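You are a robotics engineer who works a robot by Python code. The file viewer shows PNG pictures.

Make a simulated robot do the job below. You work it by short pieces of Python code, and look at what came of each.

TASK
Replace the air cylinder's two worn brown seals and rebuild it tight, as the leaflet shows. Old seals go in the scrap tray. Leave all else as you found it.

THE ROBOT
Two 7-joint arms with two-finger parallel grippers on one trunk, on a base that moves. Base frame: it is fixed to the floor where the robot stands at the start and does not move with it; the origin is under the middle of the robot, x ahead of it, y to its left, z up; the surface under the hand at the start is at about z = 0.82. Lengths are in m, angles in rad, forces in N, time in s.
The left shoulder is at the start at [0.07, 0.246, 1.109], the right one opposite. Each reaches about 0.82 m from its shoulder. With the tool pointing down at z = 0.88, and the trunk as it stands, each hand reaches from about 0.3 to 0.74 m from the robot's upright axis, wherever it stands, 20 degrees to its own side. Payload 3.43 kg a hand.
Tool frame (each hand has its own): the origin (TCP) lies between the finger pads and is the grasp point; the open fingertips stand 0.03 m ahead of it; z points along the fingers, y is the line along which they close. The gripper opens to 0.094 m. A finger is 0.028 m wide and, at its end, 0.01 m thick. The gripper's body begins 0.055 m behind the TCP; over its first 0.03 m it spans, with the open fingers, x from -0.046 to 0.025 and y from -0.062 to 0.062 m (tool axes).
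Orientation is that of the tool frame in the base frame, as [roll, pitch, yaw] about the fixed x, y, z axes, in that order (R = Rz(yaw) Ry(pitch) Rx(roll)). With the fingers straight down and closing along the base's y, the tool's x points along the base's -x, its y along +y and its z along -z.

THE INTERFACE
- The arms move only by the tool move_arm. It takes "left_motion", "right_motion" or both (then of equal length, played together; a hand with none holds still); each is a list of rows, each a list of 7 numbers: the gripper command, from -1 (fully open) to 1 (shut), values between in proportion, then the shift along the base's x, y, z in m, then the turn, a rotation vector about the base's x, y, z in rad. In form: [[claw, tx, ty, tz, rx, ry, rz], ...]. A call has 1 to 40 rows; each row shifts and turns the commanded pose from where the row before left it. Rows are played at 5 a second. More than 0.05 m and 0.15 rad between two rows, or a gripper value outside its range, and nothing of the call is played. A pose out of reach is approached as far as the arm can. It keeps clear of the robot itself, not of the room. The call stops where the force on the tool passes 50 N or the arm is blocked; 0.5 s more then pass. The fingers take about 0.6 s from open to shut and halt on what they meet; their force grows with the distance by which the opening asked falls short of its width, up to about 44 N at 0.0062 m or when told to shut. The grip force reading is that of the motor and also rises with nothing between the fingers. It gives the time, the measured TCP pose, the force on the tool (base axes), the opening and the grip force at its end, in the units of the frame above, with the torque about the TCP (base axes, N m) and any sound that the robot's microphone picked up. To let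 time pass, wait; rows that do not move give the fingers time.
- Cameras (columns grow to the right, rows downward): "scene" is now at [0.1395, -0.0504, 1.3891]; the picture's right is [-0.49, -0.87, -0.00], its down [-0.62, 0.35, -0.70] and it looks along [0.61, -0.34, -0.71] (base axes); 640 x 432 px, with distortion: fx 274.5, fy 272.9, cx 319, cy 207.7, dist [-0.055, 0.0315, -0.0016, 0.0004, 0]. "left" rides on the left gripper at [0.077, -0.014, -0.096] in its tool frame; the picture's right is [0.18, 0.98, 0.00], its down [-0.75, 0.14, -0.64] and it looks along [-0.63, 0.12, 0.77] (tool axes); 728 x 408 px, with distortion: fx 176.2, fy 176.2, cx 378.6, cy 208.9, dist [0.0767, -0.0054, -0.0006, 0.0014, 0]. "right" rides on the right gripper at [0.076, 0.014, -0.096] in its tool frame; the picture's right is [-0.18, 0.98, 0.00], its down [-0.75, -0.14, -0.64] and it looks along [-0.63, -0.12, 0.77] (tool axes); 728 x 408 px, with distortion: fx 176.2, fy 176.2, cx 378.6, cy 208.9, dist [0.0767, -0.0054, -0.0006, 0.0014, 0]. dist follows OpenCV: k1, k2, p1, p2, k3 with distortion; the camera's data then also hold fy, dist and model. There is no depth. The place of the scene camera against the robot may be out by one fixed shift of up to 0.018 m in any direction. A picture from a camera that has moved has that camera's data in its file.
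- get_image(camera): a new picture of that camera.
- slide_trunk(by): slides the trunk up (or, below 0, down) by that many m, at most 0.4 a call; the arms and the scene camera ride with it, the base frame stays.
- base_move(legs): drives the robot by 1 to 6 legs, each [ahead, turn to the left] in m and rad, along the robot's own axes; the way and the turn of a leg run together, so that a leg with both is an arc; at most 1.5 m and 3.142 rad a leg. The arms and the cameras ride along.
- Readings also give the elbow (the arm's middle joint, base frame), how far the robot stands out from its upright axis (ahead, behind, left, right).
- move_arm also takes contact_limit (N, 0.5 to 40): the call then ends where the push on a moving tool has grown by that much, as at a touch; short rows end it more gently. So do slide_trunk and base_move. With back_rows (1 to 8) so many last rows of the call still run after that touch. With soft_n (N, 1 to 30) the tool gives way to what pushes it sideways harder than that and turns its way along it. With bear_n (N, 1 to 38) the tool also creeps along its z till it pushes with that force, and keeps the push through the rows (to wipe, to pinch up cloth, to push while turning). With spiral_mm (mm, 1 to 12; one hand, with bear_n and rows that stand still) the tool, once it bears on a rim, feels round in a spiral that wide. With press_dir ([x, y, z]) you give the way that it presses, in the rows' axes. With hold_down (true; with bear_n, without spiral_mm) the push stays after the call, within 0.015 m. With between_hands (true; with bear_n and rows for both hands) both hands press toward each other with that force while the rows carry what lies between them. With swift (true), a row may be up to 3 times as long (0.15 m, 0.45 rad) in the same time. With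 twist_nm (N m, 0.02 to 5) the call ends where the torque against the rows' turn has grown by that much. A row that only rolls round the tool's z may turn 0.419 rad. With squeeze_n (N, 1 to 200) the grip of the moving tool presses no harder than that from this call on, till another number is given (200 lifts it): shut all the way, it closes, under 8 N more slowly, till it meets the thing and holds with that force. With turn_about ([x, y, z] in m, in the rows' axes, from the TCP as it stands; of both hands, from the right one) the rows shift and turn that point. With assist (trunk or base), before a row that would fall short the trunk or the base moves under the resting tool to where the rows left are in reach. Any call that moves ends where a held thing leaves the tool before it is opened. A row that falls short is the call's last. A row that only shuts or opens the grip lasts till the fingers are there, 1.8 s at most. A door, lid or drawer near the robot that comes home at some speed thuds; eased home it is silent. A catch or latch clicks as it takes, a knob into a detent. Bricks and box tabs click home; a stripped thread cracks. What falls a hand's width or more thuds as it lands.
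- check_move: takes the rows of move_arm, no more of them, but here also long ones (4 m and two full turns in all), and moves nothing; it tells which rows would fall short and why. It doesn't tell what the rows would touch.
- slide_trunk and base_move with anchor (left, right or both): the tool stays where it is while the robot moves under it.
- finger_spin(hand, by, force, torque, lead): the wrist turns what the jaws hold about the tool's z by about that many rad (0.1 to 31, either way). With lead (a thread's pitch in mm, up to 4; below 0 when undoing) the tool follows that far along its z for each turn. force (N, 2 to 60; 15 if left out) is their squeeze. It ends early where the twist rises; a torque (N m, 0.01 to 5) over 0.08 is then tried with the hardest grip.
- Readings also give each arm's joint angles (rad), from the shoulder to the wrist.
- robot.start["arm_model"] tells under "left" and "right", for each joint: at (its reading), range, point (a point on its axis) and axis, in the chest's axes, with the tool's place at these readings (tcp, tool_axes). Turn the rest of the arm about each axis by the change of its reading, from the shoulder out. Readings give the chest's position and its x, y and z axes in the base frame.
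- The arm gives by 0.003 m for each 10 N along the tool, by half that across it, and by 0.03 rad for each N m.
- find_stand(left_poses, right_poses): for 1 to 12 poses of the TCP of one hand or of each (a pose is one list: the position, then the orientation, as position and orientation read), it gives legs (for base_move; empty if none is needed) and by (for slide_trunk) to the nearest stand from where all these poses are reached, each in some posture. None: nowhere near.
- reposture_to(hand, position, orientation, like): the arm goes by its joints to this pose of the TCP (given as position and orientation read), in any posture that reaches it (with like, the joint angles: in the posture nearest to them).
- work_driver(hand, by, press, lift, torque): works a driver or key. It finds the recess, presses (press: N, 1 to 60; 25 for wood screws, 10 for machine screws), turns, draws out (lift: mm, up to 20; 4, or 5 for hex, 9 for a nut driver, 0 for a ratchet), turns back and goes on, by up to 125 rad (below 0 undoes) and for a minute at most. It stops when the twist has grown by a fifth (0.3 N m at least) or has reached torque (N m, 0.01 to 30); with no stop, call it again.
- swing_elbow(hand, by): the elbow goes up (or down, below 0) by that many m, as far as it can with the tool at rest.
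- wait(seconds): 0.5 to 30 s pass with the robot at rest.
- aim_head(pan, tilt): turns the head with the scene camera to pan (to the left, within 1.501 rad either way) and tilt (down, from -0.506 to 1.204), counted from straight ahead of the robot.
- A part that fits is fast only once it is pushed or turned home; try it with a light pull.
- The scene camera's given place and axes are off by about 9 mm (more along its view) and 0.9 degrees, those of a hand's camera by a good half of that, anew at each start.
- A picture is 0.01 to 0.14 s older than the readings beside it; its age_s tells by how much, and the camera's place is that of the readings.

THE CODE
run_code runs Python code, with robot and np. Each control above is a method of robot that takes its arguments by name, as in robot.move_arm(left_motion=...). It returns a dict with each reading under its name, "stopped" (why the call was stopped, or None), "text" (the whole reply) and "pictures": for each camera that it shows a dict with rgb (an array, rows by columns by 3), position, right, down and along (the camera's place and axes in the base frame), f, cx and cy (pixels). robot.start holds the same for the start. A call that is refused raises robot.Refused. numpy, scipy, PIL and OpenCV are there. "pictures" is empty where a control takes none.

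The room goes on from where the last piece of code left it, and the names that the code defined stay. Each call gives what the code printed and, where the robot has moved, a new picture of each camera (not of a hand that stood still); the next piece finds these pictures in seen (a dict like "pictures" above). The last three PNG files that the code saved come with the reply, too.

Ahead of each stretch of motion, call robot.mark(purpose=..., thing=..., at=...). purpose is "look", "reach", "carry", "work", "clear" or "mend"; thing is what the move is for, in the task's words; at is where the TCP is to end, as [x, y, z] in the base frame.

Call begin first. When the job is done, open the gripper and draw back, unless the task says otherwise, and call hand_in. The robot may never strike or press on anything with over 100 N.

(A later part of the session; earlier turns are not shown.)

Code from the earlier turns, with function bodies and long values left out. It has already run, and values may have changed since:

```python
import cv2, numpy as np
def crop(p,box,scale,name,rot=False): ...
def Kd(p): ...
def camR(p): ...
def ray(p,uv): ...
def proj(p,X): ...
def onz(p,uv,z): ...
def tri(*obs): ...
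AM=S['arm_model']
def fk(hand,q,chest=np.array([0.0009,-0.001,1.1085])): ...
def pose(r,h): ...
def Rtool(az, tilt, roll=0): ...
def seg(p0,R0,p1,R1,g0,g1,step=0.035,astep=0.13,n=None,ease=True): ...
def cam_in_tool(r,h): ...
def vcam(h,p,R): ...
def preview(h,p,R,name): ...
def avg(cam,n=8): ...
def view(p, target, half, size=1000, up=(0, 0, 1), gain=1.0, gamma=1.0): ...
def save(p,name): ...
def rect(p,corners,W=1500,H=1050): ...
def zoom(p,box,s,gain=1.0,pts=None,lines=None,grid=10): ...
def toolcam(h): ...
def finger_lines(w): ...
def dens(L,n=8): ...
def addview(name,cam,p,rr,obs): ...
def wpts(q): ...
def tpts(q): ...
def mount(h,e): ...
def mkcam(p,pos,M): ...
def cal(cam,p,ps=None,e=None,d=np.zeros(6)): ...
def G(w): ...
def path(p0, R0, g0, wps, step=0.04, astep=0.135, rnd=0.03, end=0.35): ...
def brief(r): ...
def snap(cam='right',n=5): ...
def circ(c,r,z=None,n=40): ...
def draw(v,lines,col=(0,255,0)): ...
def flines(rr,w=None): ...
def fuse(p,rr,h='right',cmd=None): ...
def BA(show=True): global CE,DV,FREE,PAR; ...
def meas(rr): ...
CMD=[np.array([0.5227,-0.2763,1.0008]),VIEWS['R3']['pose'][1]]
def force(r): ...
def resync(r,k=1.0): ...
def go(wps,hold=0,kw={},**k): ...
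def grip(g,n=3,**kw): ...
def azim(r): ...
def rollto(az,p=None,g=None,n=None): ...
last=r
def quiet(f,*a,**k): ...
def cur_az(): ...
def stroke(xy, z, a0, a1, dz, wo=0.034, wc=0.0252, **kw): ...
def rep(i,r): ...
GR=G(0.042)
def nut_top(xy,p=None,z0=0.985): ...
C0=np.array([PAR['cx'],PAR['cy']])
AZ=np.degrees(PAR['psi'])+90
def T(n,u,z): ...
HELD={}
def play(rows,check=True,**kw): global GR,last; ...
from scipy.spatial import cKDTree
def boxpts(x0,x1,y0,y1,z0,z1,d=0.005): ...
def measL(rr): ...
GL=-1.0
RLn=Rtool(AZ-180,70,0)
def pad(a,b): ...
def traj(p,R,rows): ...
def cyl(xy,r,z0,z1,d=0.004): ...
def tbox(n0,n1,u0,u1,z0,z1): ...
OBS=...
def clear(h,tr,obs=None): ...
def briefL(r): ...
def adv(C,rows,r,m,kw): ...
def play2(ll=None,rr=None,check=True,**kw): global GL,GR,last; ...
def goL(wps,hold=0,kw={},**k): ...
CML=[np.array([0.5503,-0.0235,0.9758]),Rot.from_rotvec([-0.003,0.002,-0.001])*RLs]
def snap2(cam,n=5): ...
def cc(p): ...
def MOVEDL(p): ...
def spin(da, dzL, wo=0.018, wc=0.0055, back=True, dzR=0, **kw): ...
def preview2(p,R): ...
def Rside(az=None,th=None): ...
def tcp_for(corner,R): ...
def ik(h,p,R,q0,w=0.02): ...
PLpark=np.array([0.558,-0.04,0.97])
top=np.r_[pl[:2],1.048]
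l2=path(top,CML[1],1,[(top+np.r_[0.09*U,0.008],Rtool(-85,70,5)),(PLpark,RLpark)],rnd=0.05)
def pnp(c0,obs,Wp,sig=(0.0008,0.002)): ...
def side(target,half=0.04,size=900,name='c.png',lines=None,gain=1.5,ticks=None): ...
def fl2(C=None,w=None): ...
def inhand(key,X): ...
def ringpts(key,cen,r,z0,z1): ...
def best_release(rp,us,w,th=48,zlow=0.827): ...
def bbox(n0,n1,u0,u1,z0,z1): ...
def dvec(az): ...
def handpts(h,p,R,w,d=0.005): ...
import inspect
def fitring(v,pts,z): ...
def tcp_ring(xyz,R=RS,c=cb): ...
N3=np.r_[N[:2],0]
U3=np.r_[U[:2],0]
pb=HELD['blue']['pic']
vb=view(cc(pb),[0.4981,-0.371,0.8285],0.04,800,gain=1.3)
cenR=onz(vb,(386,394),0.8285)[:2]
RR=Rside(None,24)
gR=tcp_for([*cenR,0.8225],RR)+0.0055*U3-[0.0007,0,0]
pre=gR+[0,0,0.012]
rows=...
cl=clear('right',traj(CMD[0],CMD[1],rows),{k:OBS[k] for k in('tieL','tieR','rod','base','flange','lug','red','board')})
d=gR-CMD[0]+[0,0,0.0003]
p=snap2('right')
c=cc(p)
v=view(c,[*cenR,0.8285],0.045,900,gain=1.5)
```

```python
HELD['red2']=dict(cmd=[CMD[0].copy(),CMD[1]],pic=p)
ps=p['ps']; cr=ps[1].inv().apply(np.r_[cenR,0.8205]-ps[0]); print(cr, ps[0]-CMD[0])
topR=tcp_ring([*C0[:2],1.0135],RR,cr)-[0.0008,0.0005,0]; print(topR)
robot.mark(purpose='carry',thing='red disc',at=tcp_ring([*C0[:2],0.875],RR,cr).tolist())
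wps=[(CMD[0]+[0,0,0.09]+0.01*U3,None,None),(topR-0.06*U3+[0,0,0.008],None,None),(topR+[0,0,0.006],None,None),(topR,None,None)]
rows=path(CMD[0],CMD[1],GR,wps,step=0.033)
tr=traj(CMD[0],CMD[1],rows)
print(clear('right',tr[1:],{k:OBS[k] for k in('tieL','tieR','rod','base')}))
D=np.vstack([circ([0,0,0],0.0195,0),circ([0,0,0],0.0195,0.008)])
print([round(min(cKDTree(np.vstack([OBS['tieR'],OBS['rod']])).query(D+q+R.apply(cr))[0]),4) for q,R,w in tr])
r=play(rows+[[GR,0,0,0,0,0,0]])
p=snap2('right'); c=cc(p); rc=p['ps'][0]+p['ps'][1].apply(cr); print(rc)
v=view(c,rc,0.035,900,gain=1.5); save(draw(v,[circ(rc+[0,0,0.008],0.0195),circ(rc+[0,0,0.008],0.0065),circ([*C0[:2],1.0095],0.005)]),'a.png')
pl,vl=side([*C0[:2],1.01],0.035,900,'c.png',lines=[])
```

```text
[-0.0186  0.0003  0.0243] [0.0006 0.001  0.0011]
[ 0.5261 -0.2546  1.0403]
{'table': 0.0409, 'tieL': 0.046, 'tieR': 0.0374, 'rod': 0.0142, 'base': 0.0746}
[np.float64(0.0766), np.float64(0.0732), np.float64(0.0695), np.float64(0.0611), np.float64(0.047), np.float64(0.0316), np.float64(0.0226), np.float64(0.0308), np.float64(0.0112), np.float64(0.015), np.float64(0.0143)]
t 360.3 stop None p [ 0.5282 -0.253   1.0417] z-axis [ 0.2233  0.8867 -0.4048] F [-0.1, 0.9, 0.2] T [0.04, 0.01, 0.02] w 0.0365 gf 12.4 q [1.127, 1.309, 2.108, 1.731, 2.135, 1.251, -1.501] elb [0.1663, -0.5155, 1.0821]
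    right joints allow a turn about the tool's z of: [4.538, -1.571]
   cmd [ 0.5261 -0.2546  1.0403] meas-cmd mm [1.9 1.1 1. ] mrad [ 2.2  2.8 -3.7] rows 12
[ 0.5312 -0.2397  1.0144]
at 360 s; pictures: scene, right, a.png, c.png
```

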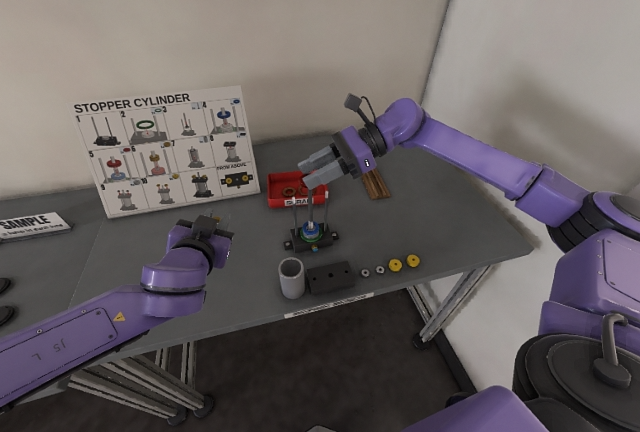

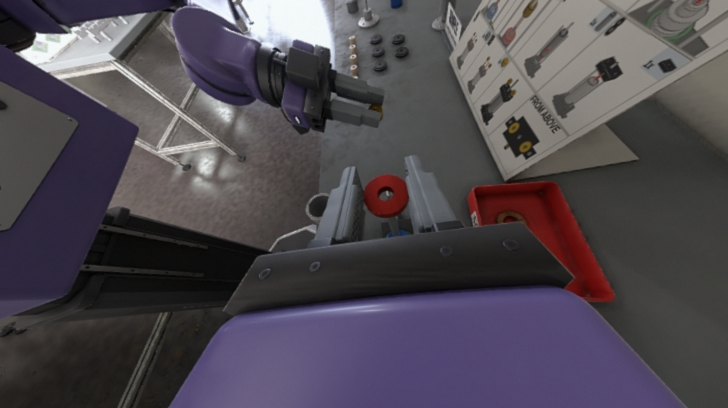

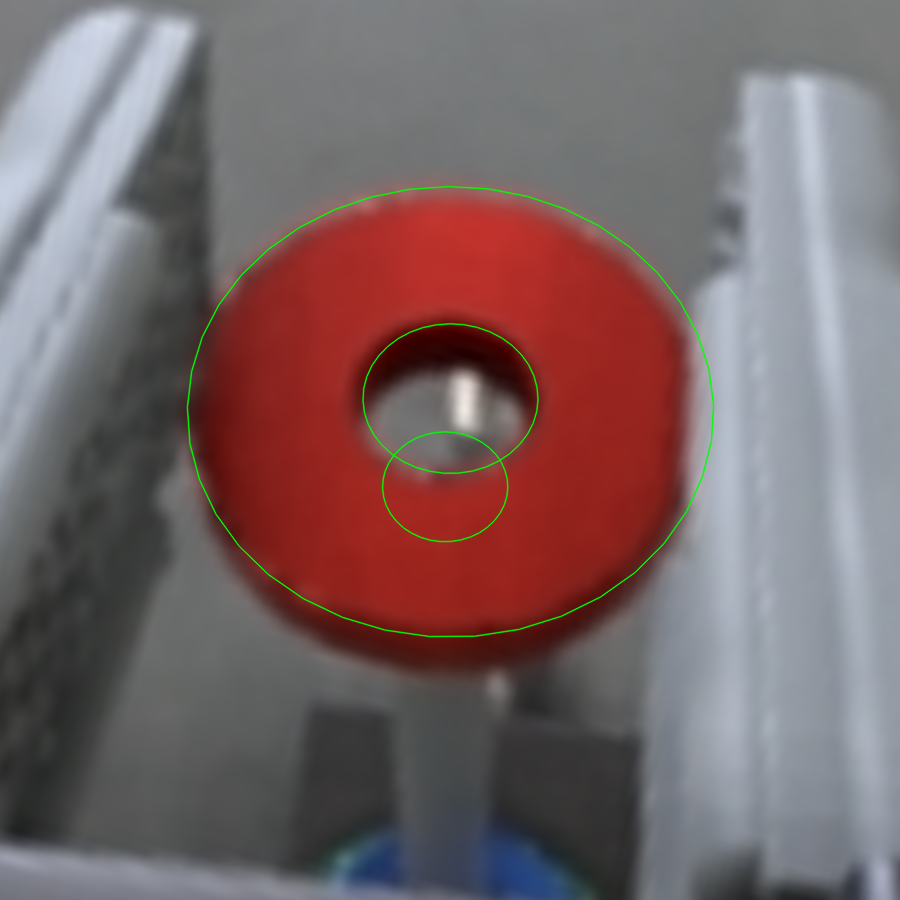

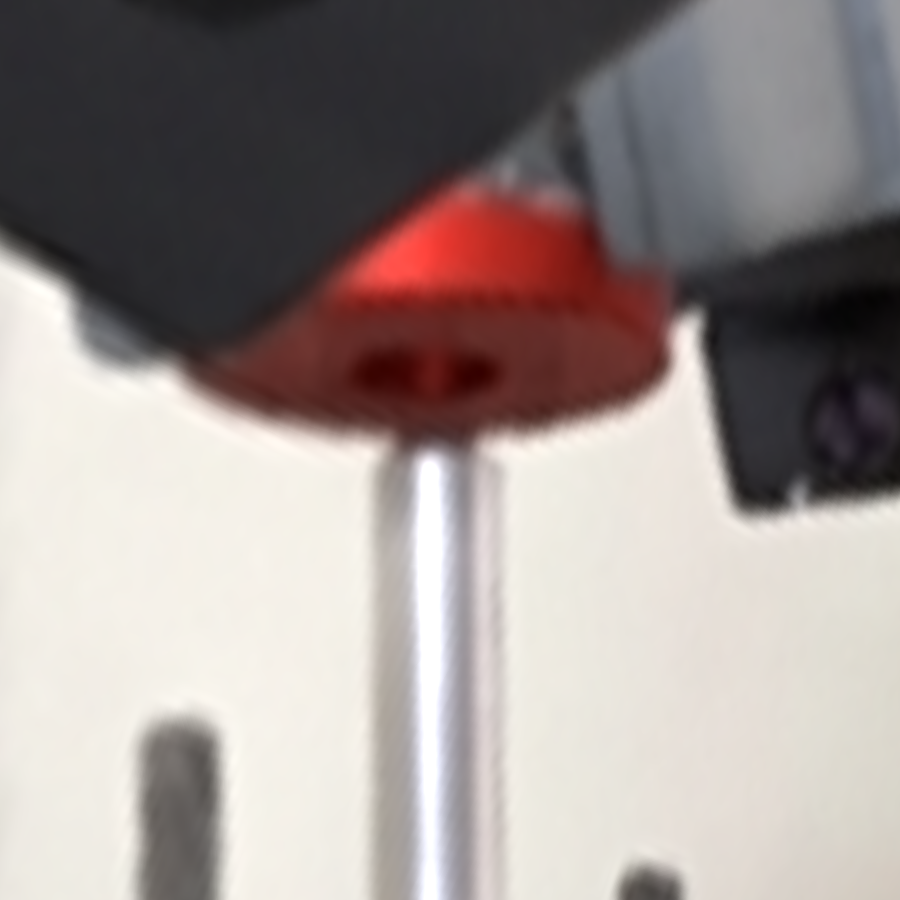

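```python
d=-0.0003*N3-0.0012*U3
r=play([[GR,*(d+[0,0,-0.002]),0,0,0]]+[[GR,0,0,-0.004,0,0,0]]*3,contact_limit=2.5)
if not r['stopped']:
    tg=CMD[0].copy(); tg[2]=tcp_ring([*C0[:2],0.903],RR,cr)[2]
    r=go([(tg,None,None)],hold=1,step=0.02)
p=snap2('right'); c=cc(p); rc=p['ps'][0]+p['ps'][1].apply(cr); print(rc)
v=view(c,rc,0.035,900,gain=1.5); save(draw(v,[]),'a.png')
pl,vl=side([*C0[:2],0.885],0.04,900,'c.png',lines=[])
```

```text
t 361.6 stop None p [ 0.5263 -0.2538  1.0284] z-axis [ 0.2233  0.8867 -0.4048] F [1.5, 0.9, -0.5] T [0.0, 0.01, -0.04] w 0.0365 gf 12.9 q [1.103, 1.314, 2.096, 1.733, 2.152, 1.23, -1.532] elb [0.1649, -0.5197, 1.0782]
    right joints allow a turn about the tool's z of: [4.538, -1.396]
   cmd [ 0.5255 -0.2557  1.0263] meas-cmd mm [1.1 1.4 1.5] mrad [ 2.4  1.6 -3.3] rows 4
t 363.6 stop None p [ 0.5265 -0.2537  0.9295] z-axis [ 0.2206  0.8874 -0.4048] F [0.1, 0.1, 0.0] T [0.01, -0.02, -0.02] w 0.0365 gf 13.2 q [0.888, 1.271, 2.087, 1.679, 2.206, 1.127, -1.726] elb [0.1653, -0.5183, 1.0532]
    right joints allow a turn about the tool's z of: [4.887, -1.222]
   cmd [ 0.5255 -0.2557  0.9298] meas-cmd mm [0.5 1.8 0.3] mrad [ 2.1  1.3 -1.3] rows 8
[ 0.5298 -0.2403  0.9035]
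at 364 s; pictures: scene, right, a.png, c.png
```

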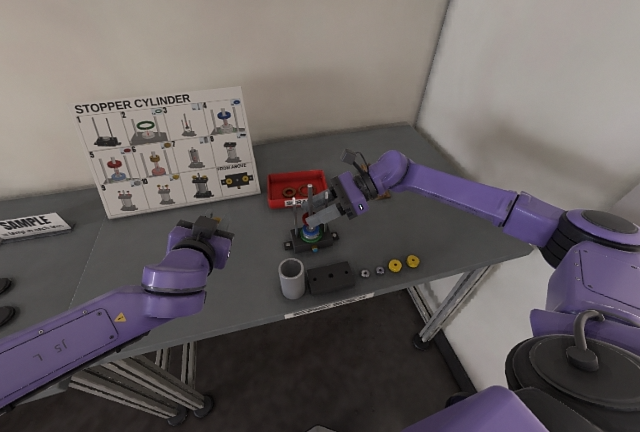

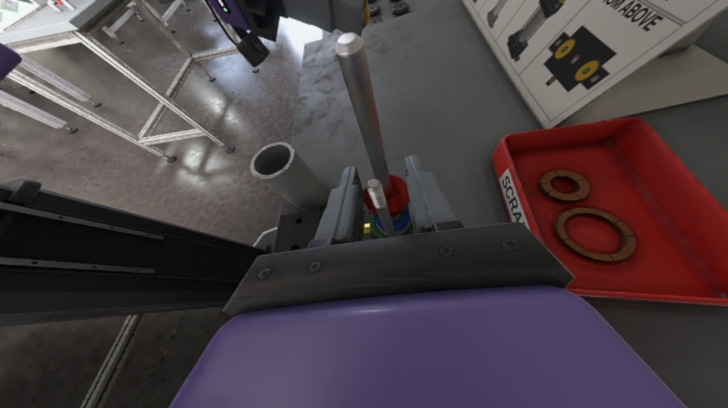

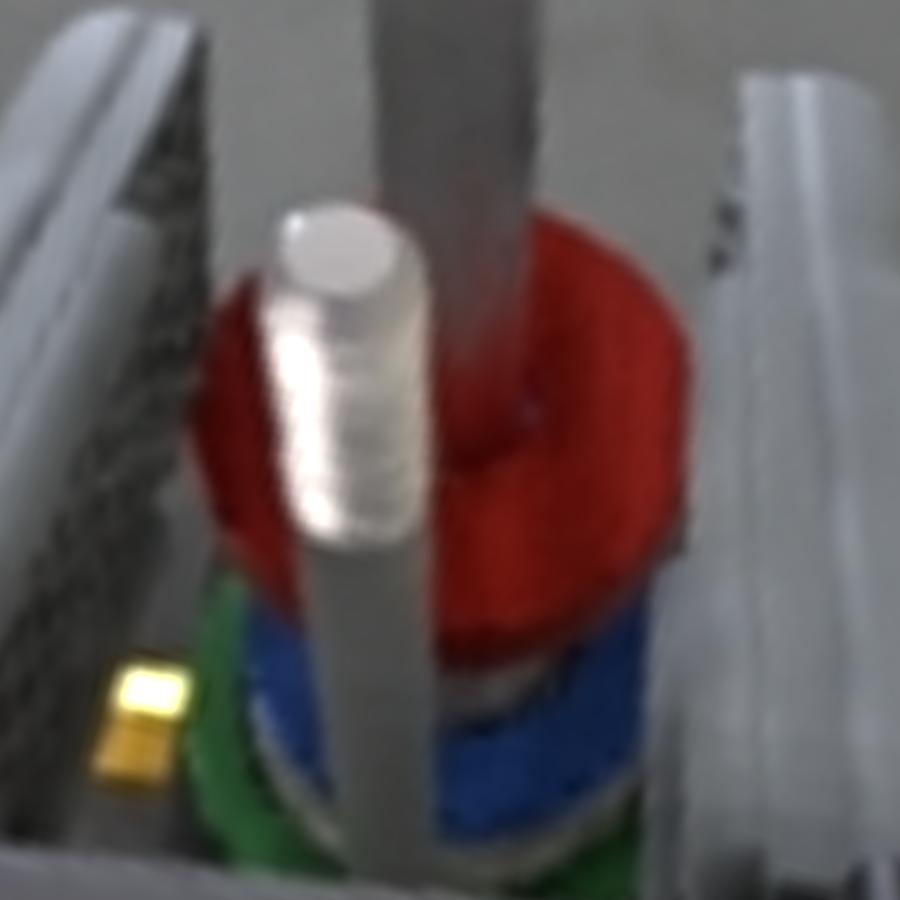

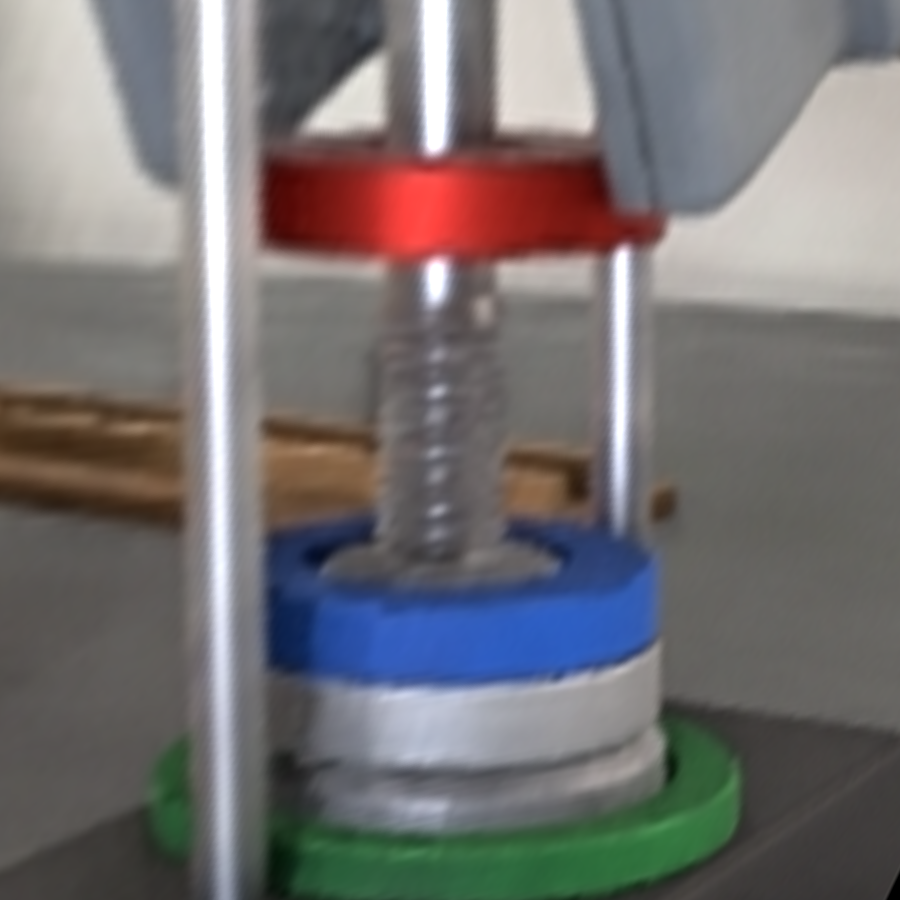

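```python
d=0.0005*N3
r=play([[GR,*(d+[0,0,-0.003]),0,0,0]]+[[GR,0,0,-0.003,0,0,0]]*2+[[GR,0,0,-0.0045,0,0,0]]*4+[[GR,0,0,-0.0015,0,0,0]]+[[GR,0,0,0,0,0,0]],contact_limit=2.5)
p=snap2('right'); c=cc(p); rc=p['ps'][0]+p['ps'][1].apply(cr); print(rc)
v=view(c,rc,0.035,900,gain=1.5); save(draw(v,[]),'a.png')
pl,vl=side([*C0[:2],0.875],0.04,900,'c.png',lines=[])
```

```text
t 365.7 stop None p [ 0.5278 -0.2544  0.9023] z-axis [ 0.2216  0.8871 -0.4048] F [0.1, -0.6, 0.1] T [-0.01, 0.0, -0.06] w 0.0365 gf 13.0 q [0.852, 1.244, 2.066, 1.646, 2.224, 1.103, -1.784] elb [0.1679, -0.5148, 1.0432]
    right joints allow a turn about the tool's z of: [4.887, -1.222]
   cmd [ 0.526  -0.2559  0.9013] meas-cmd mm [1.1 2.  1.5] mrad [ 2.4  0.1 -1.8] rows 9
[ 0.5304 -0.2403  0.8756]
at 366 s; pictures: scene, right, a.png, c.png
```

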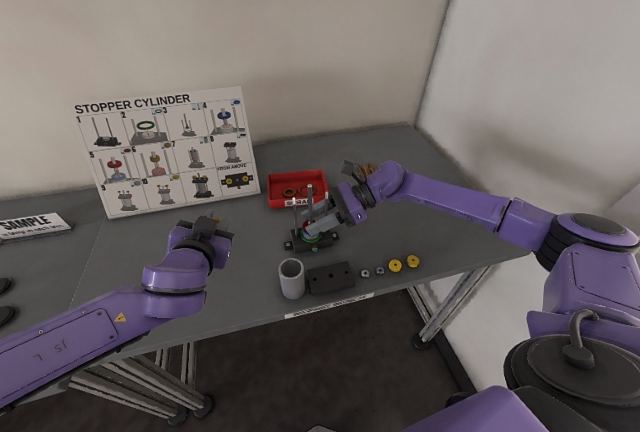

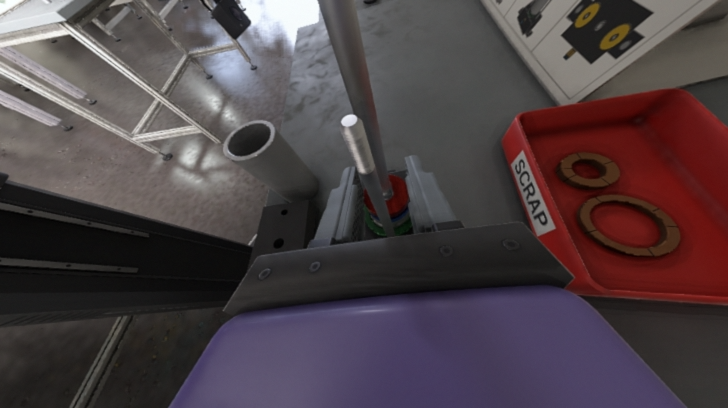

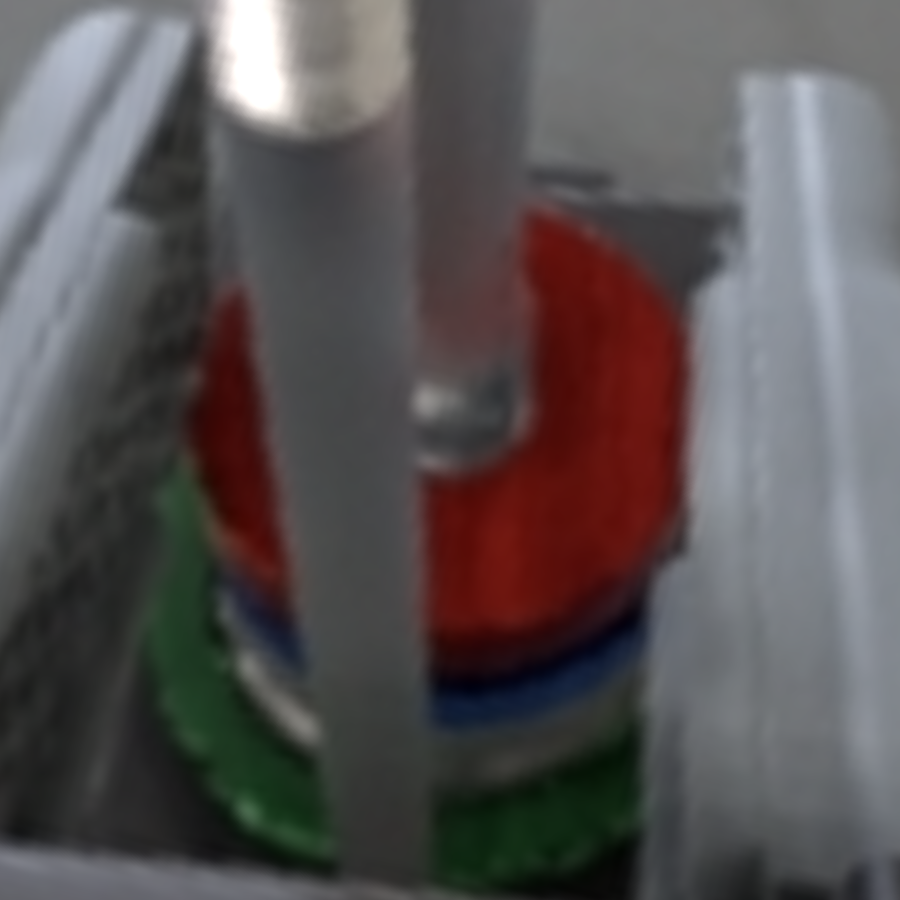

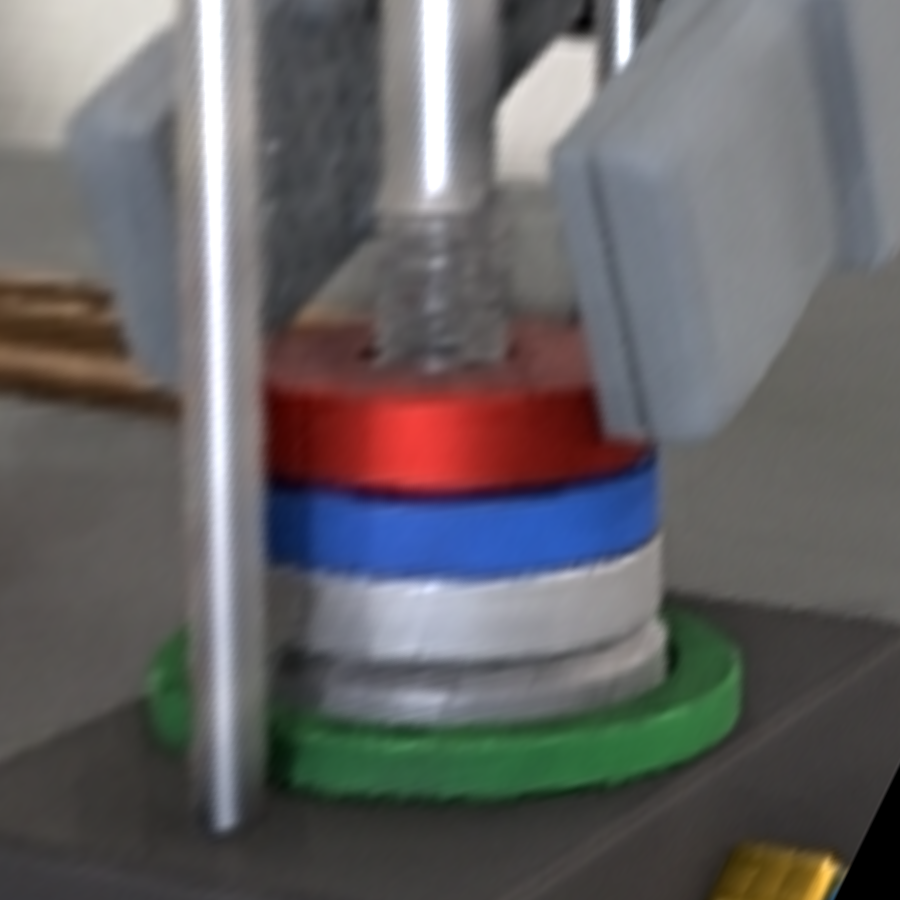

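```python
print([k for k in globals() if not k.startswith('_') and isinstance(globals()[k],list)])
print(np.array(l2).round(3))
print('top',top,'RLn',RLn.as_matrix(),'PLpark',PLpark)
print(HELD['brass']['cmd'][0],HELD['brass_top']['cmd'][0])
print(HELD['brass']['pic']['rr']['right_joint angles'],HELD['brass']['pic']['rr']['left_joint angles'],HELD['brass']['pic']['rr']['right_position'],HELD['brass']['pic']['rr']['right_orientation'])
print(HELD['brass_top']['pic']['rr']['right_joint angles'],HELD['brass_top']['pic']['rr']['left_joint angles'],HELD['brass_top']['pic']['rr']['right_position'],HELD['brass_top']['pic']['rr']['right_orientation'])
print(last['left_joint angles'],last['chest position'])
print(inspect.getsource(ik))
save(HELD['brass']['pic'],'a.png');save(HELD['brass_top']['pic'],'b.png')
```

```text
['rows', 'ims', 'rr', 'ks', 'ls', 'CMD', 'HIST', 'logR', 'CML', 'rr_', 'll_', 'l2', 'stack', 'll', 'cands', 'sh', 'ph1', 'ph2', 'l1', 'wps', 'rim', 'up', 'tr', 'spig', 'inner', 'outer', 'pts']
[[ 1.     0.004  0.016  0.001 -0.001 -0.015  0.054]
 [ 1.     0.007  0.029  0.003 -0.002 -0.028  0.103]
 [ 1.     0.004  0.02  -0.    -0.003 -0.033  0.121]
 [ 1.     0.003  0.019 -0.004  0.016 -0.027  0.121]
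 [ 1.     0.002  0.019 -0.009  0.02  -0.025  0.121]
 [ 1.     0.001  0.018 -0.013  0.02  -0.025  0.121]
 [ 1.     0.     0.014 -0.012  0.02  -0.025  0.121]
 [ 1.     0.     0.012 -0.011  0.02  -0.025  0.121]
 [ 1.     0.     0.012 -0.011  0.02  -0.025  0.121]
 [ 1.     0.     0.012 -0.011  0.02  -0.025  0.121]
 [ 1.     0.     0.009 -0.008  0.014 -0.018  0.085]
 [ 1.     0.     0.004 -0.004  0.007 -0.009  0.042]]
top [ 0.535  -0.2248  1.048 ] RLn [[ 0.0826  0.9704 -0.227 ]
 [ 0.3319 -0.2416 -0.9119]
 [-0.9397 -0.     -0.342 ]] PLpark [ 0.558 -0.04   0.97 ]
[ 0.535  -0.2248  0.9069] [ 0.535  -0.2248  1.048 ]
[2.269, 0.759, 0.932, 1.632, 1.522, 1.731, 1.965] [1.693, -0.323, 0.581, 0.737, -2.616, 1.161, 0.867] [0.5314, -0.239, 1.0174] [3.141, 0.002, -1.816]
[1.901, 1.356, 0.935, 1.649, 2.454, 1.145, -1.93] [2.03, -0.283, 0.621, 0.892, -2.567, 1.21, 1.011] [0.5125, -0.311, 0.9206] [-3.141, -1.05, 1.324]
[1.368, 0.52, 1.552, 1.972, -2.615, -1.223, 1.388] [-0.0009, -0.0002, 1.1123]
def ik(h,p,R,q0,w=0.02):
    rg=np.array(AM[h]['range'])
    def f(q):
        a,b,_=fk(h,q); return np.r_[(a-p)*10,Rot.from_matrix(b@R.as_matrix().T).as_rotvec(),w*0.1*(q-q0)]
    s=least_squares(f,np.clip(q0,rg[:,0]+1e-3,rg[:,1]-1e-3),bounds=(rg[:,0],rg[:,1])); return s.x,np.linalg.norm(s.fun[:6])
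at 366 s; pictures: a.png, b.png
```

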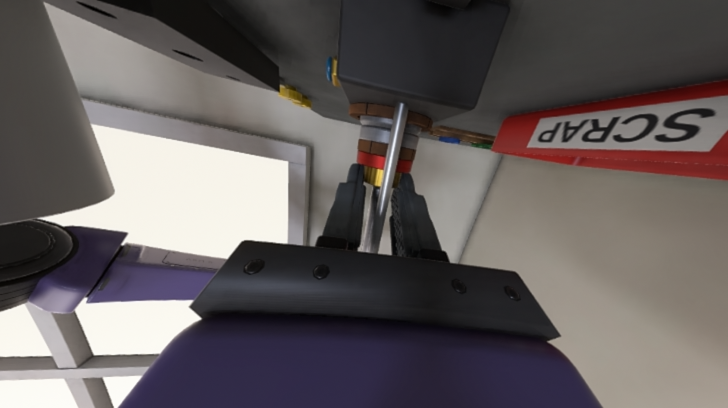

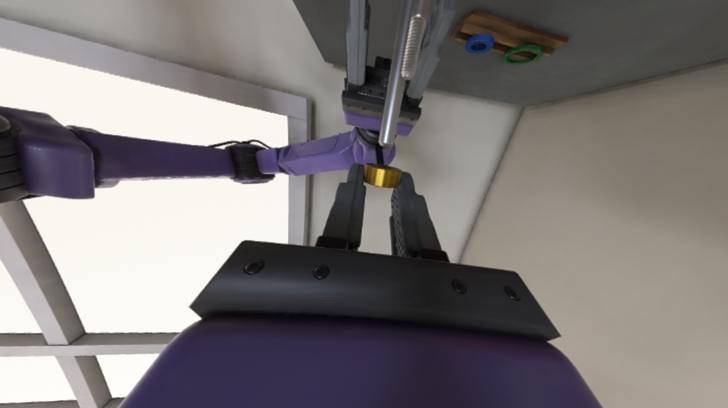

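```python
C3=np.r_[C0[:2],0]
PRw=C3-0.082*U3+0.02*N3+[0,0,1.06]
rr=[[G(0.05),0,0,0,0,0,0]]*2+path(CMD[0],CMD[1],G(0.05),[(CMD[0]-0.07*U3+[0,0,0.02],Rtool(AZ,60,-176),None),(C3-0.095*U3+0.01*N3+[0,0,1.0],Rtool(AZ,30,-135),G(0.03)),(PRw,Rtool(AZ,0,-90),G(0.02))],step=0.035,rnd=0.02)
topL=top-[0,0,0.009]
ll=[[GL,0,0,0,0,0,0]]*3+path(CML[0],CML[1],GL,[(top+0.09*U3,Rtool(-85,70,5),None),(top,RLn,None),(topL,RLn,None)],step=0.03,rnd=0.02)
ll,rr=pad(ll,rr); print(len(ll),len(rr))
print(robot.check_move(left_motion=ll,right_motion=rr)['text'])
tR=traj(CMD[0],CMD[1],rr); tL=[(a,b,0.0247) for a,b,_ in traj(CML[0],CML[1],ll)]
ob={k:OBS[k] for k in('tieL','tieR','rod','base','tray','barrel')}
print(clear('right',tR[1:],ob)); print(clear('left',tL,ob))
print([round(float(cKDTree(handpts('right',*a)).query(handpts('left',*b))[0].min()),3) for a,b in zip(tR,tL)])
q=np.array(last['right_joint angles'])
for a in tR[::2]:
    q,e=ik('right',a[0],a[1],q); print(q.round(2),round(e,4))
```

```text
20 20
every row is in reach
{'table': 0.0565, 'tieL': 0.0284, 'tieR': 0.0157, 'rod': 0.0193, 'base': 0.027, 'tray': 0.0715, 'barrel': 0.0747}
{'table': 0.0797, 'tieL': 0.0429, 'tieR': 0.0442, 'rod': 0.0114, 'base': 0.1453, 'tray': 0.1811, 'barrel': 0.0836}
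[0.164, 0.164, 0.174, 0.195, 0.204, 0.197, 0.183, 0.171, 0.159, 0.15, 0.138, 0.121, 0.093, 0.066, 0.042, 0.037, 0.037, 0.038, 0.039, 0.04]
[ 0.85  1.25  2.07  1.65  2.22  1.11 -1.79] 0.0
[ 0.86  1.28  2.07  1.65  2.21  1.14 -1.78] 0.0
[ 0.91  1.38  2.07  1.64  2.13  1.26 -1.71] 0.0
[ 1.    1.41  2.08  1.7   1.93  1.31 -1.34] 0.0
[ 1.12  1.38  2.08  1.72  1.69  1.46 -1.  ] 0.0
[ 1.25  1.31  2.06  1.7   1.47  1.68 -0.76] 0.0
[ 1.36  1.25  2.02  1.69  1.27  1.85 -0.53] 0.0
[ 1.47  1.18  1.97  1.68  1.08  2.01 -0.33] 0.0
[ 1.6   1.1   1.88  1.64  0.9   2.21 -0.18] 0.0
[ 1.71  1.02  1.77  1.57  0.77  2.38 -0.1 ] 0.0
at 366 s; pictures: scene
```

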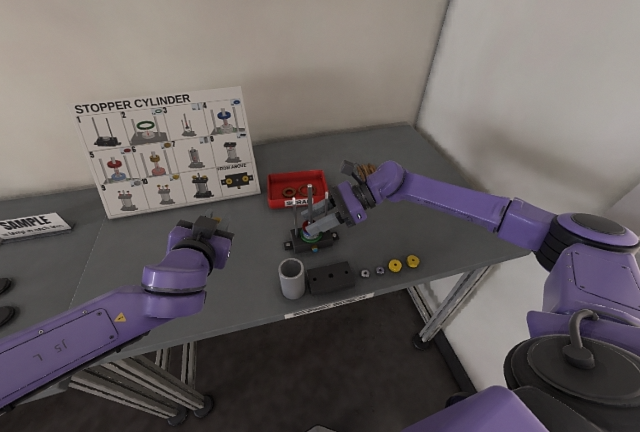

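```python
robot.mark(purpose='clear',thing='red disc',at=(CMD[0]-0.07*U3).tolist())
r=play(rr[:2],check=False)
pl,vl=side([*C0[:2],0.875],0.04,900,'c.png',lines=[])
robot.mark(purpose='carry',thing='brass nut',at=[0.535,-0.2248,0.914])
r=play2(ll[2:],rr[2:])
pr=snap2('right'); pl=snap2('left')
cn=HELD['brass']['cmd'][1].inv().apply(np.r_[C0[:2],0.883]-HELD['brass']['cmd'][0]); print(cn)
nb=pl['ps'][0]+pl['ps'][1].apply(cn); print('nut bottom',nb)
v=view(cc(pr),[*C0[:2],1.012],0.03,800,gain=1.4); save(draw(v,[circ([*C0[:2],1.0095],0.005),np.array([[*C0[:2],0.97],[*C0[:2],1.04]])]),'a.png')
v2=view(cc(pl),[*C0[:2],1.012],0.03,800,gain=1.4); save(draw(v2,[circ([*C0[:2],1.0095],0.005),np.array([[*C0[:2],0.97],[*C0[:2],1.04]])]),'b.png')
```

```text
t 366.4 stop None p [ 0.528  -0.2545  0.9021] z-axis [ 0.2214  0.8872 -0.4048] F [-0.1, 0.2, -0.3] T [0.0, 0.01, 0.01] w 0.0507 gf 0.1 q [0.852, 1.244, 2.065, 1.644, 2.224, 1.105, -1.784] elb [0.1679, -0.5148, 1.0432]
    right_mean force: [0.28, -0.08, -0.13]
    right joints allow a turn about the tool's z of: [4.887, -1.222]
   cmd [ 0.526  -0.2559  0.9013] meas-cmd mm [1.2 1.7 1.2] mrad [ 2.6  1.9 -2.1] rows 2
t 370.6 stop None p [ 0.5303 -0.3231  1.0625] z-axis [ 0.0032 -0.0035 -1.    ] F [0.1, -0.3, 0.1] T [0.01, 0.01, -0.02] w 0.0197 gf 0.0 q [1.723, 0.991, 1.763, 1.555, 0.724, 2.419, -0.091] elb [0.2497, -0.473, 1.1439]
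    right joints allow a turn about the tool's z of: [3.491, -2.967]
   cmd [ 0.5303 -0.3244  1.06  ] meas-cmd mm [-0.1  1.4  3. ] mrad [-3.3 -4.2 -6.1] rows 18
  L p [ 0.5338 -0.2239  1.0383] F [-0.1, 0.9, 0.5] None T [0.03, 0.02, 0.01] w 0.0247 gf 44.0 q [2.018, -0.302, 0.578, 0.895, -2.519, 1.218, 0.969] elb [0.3269, 0.1458, 1.2066]
   cmd [ 0.535  -0.2248  1.039 ] meas-cmd mm [-1.4  0.8 -0.4] mrad [-2.3 -0.1 -2.8] rows 18
[ 0.0171 -0.0004  0.023 ]
nut bottom [ 0.5297 -0.2396  1.0149]
at 371 s; pictures: scene, right, left, c.png, a.png, b.png
```

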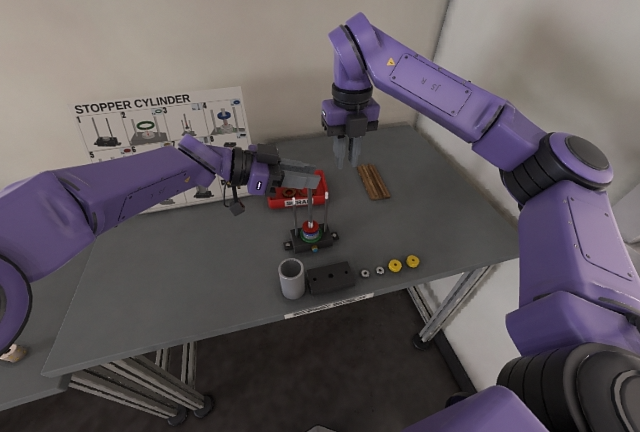

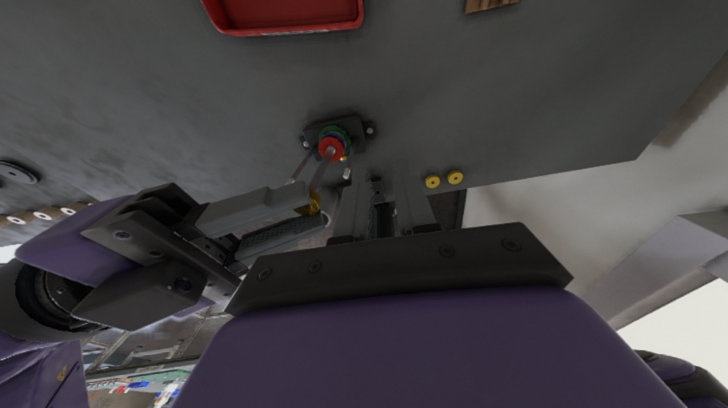

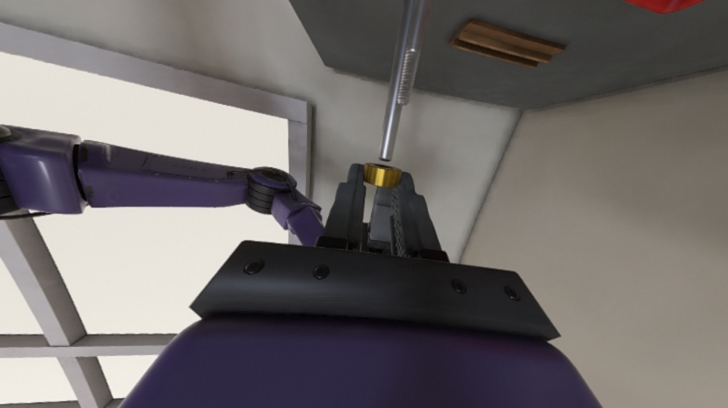

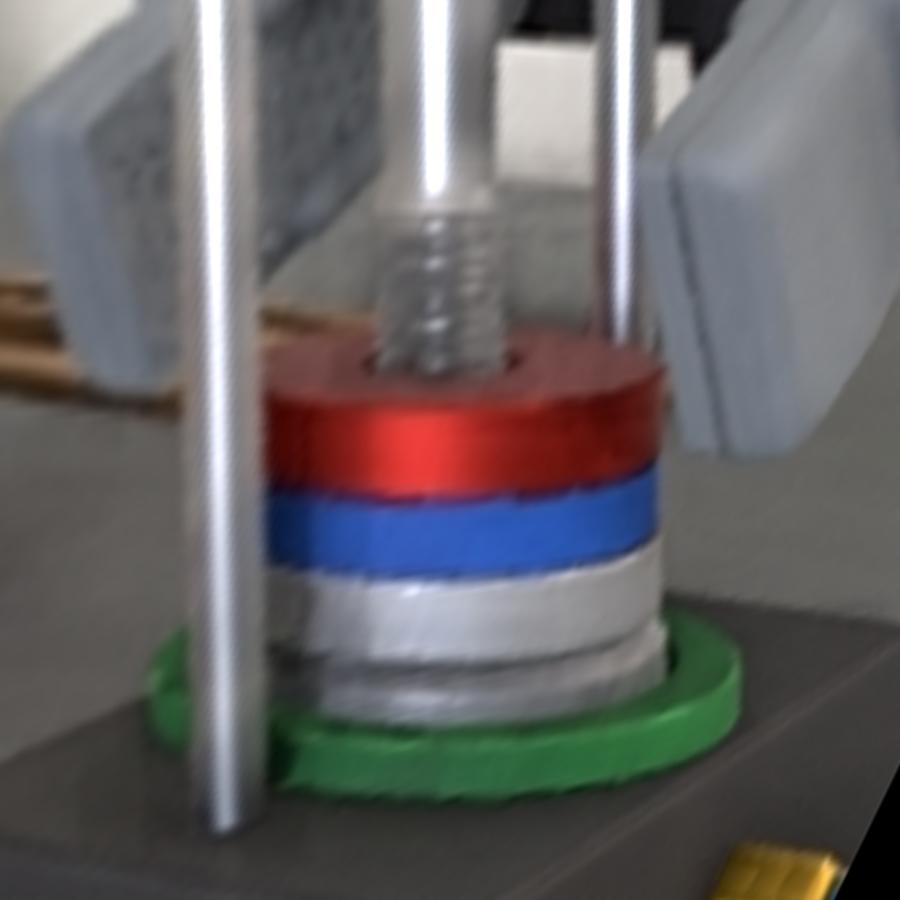

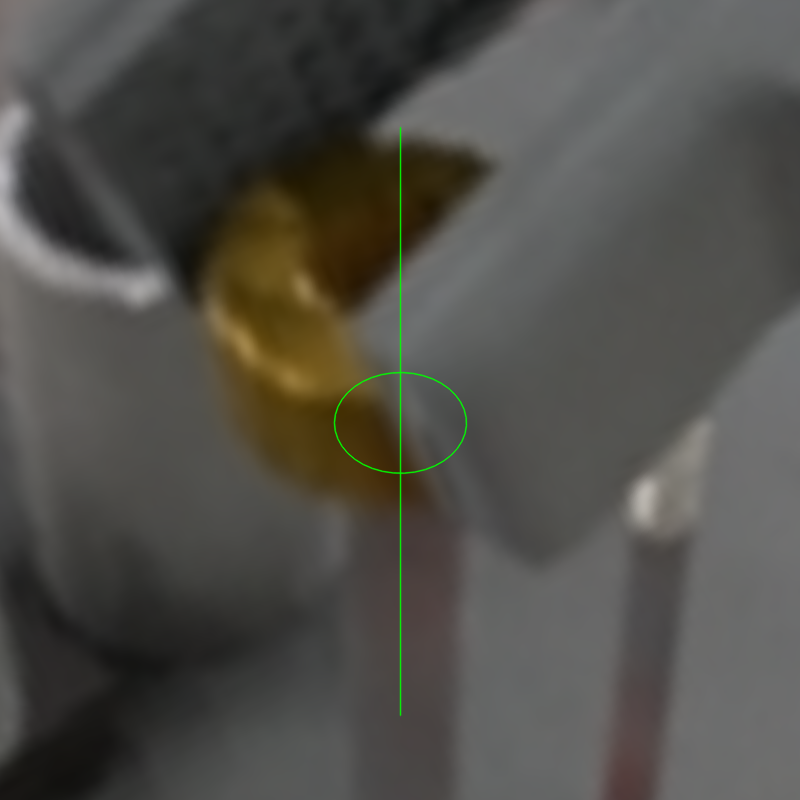

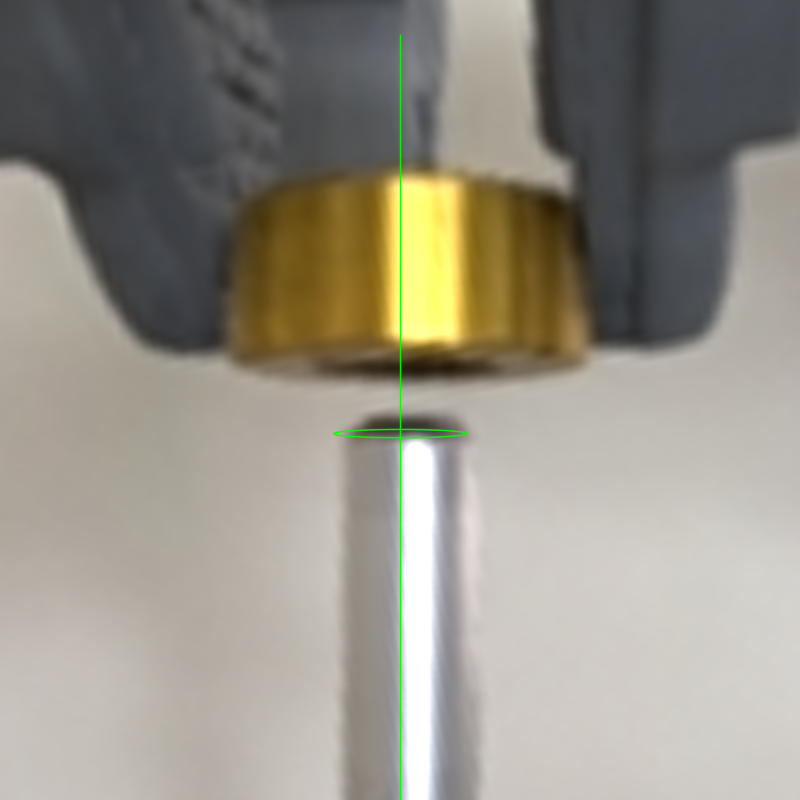

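```python
d=0.0005*U3
r=play2(ll=[[GL,*(d+[0,0,-0.003]),0,0,0]]+[[GL,0,0,-0.0045,0,0,0]]*3,contact_limit=2.5)
pl=snap2('left'); v2=view(cc(pl),[*C0[:2],1.005],0.03,800,gain=1.4); save(v2,'b.png')
roll1=72
lowL=CML[0].copy(); lowL[2]=0.926
ll=path(CML[0],CML[1],GL,[(lowL,None,None)],step=0.016)
rr=path(CMD[0],CMD[1],GR,[(C3-0.055*U3+0.012*N3+[0,0,1.06],Rtool(AZ,0,-20),None),(C3+[0,0,1.055],Rtool(AZ,0,45),None),(C3+[0,0,1.017],Rtool(AZ,0,roll1),G(0.02))],astep=0.145,rnd=0.015)
ll,rr=pad(ll,rr); print(len(ll))
print(robot.check_move(left_motion=ll,right_motion=rr)['text'])
tR=traj(CMD[0],CMD[1],rr); tL=[(a,b,0.0247) for a,b,_ in traj(CML[0],CML[1],ll)]
print(clear('right',tR,ob)); print(clear('left',tL,ob))
print([round(float(cKDTree(handpts('right',*a)).query(handpts('left',*b))[0].min()),3) for a,b in zip(tR,tL)])
q=np.array(last['right_joint angles'])
for a in tR[::2]+tR[-1:]:
    q,e=ik('right',a[0],a[1],q); print(q.round(2),round(e,4))
print(AM['right']['range'])
```

```text
t 371.9 stop None p [ 0.5305 -0.3232  1.0624] z-axis [ 0.0035 -0.0025 -1.    ] F [0.4, -0.2, -0.3] T [0.02, 0.03, 0.01] w 0.0197 gf 0.1 q [1.728, 0.991, 1.759, 1.553, 0.724, 2.424, -0.098] elb [0.2489, -0.4721, 1.1427]
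  L p [ 0.5345 -0.2241  1.023 ] F [0.0, -0.5, -1.0] None T [-0.01, -0.01, -0.01] w 0.0247 gf 44.0 q [1.981, -0.29, 0.602, 0.892, -2.546, 1.194, 0.963] elb [0.3295, 0.147, 1.1953]
   cmd [ 0.5351 -0.2243  1.0225] meas-cmd mm [-0.2  0.3  0.4] mrad [-3.5  0.2 -1.9] rows 4
22
every row is in reach
{'table': 0.167, 'tieL': 0.0119, 'tieR': 0.0119, 'rod': 0.0051, 'base': 0.1375, 'tray': 0.1681, 'barrel': 0.1213}
{'table': 0.0332, 'tieL': 0.0091, 'tieR': 0.0203, 'rod': 0.0071, 'base': 0.0532, 'tray': 0.0984, 'barrel': 0.0368}
[0.045, 0.047, 0.054, 0.064, 0.076, 0.089, 0.097, 0.096, 0.094, 0.092, 0.09, 0.087, 0.079, 0.071, 0.063, 0.056, 0.049, 0.042, 0.036, 0.03, 0.029, 0.029]
[ 1.72  0.99  1.77  1.56  0.72  2.43 -0.04] 0.0
[1.68 0.98 1.82 1.56 0.68 2.46 0.21] 0.0
[1.65 0.96 1.87 1.57 0.63 2.5  0.48] 0.0
[1.61 0.94 1.92 1.58 0.58 2.54 0.75] 0.0
[1.57 0.92 1.97 1.58 0.52 2.59 1.01] 0.0
[1.53 0.89 2.02 1.59 0.45 2.64 1.26] 0.0
[1.49 0.85 2.07 1.59 0.37 2.7  1.52] 0.0
[1.45 0.81 2.12 1.59 0.28 2.77 1.76] 0.0
[1.41 0.77 2.16 1.6  0.18 2.84 2.  ] 0.0
[1.35 0.75 2.21 1.61 0.12 2.86 2.26] 0.0
[1.27 0.74 2.26 1.63 0.06 2.86 2.49] 0.0
[1.25 0.74 2.27 1.64 0.05 2.86 2.54] 0.0
[[-1.15192, 2.96706], [-0.40143, 2.56563], [-2.56563, 2.56563], [0.03491, 2.51327], [-2.86234, 2.86234], [-2.86234, 2.86234], [-3.00197, 3.00197]]
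at 372 s; pictures: scene, left, b.png
```

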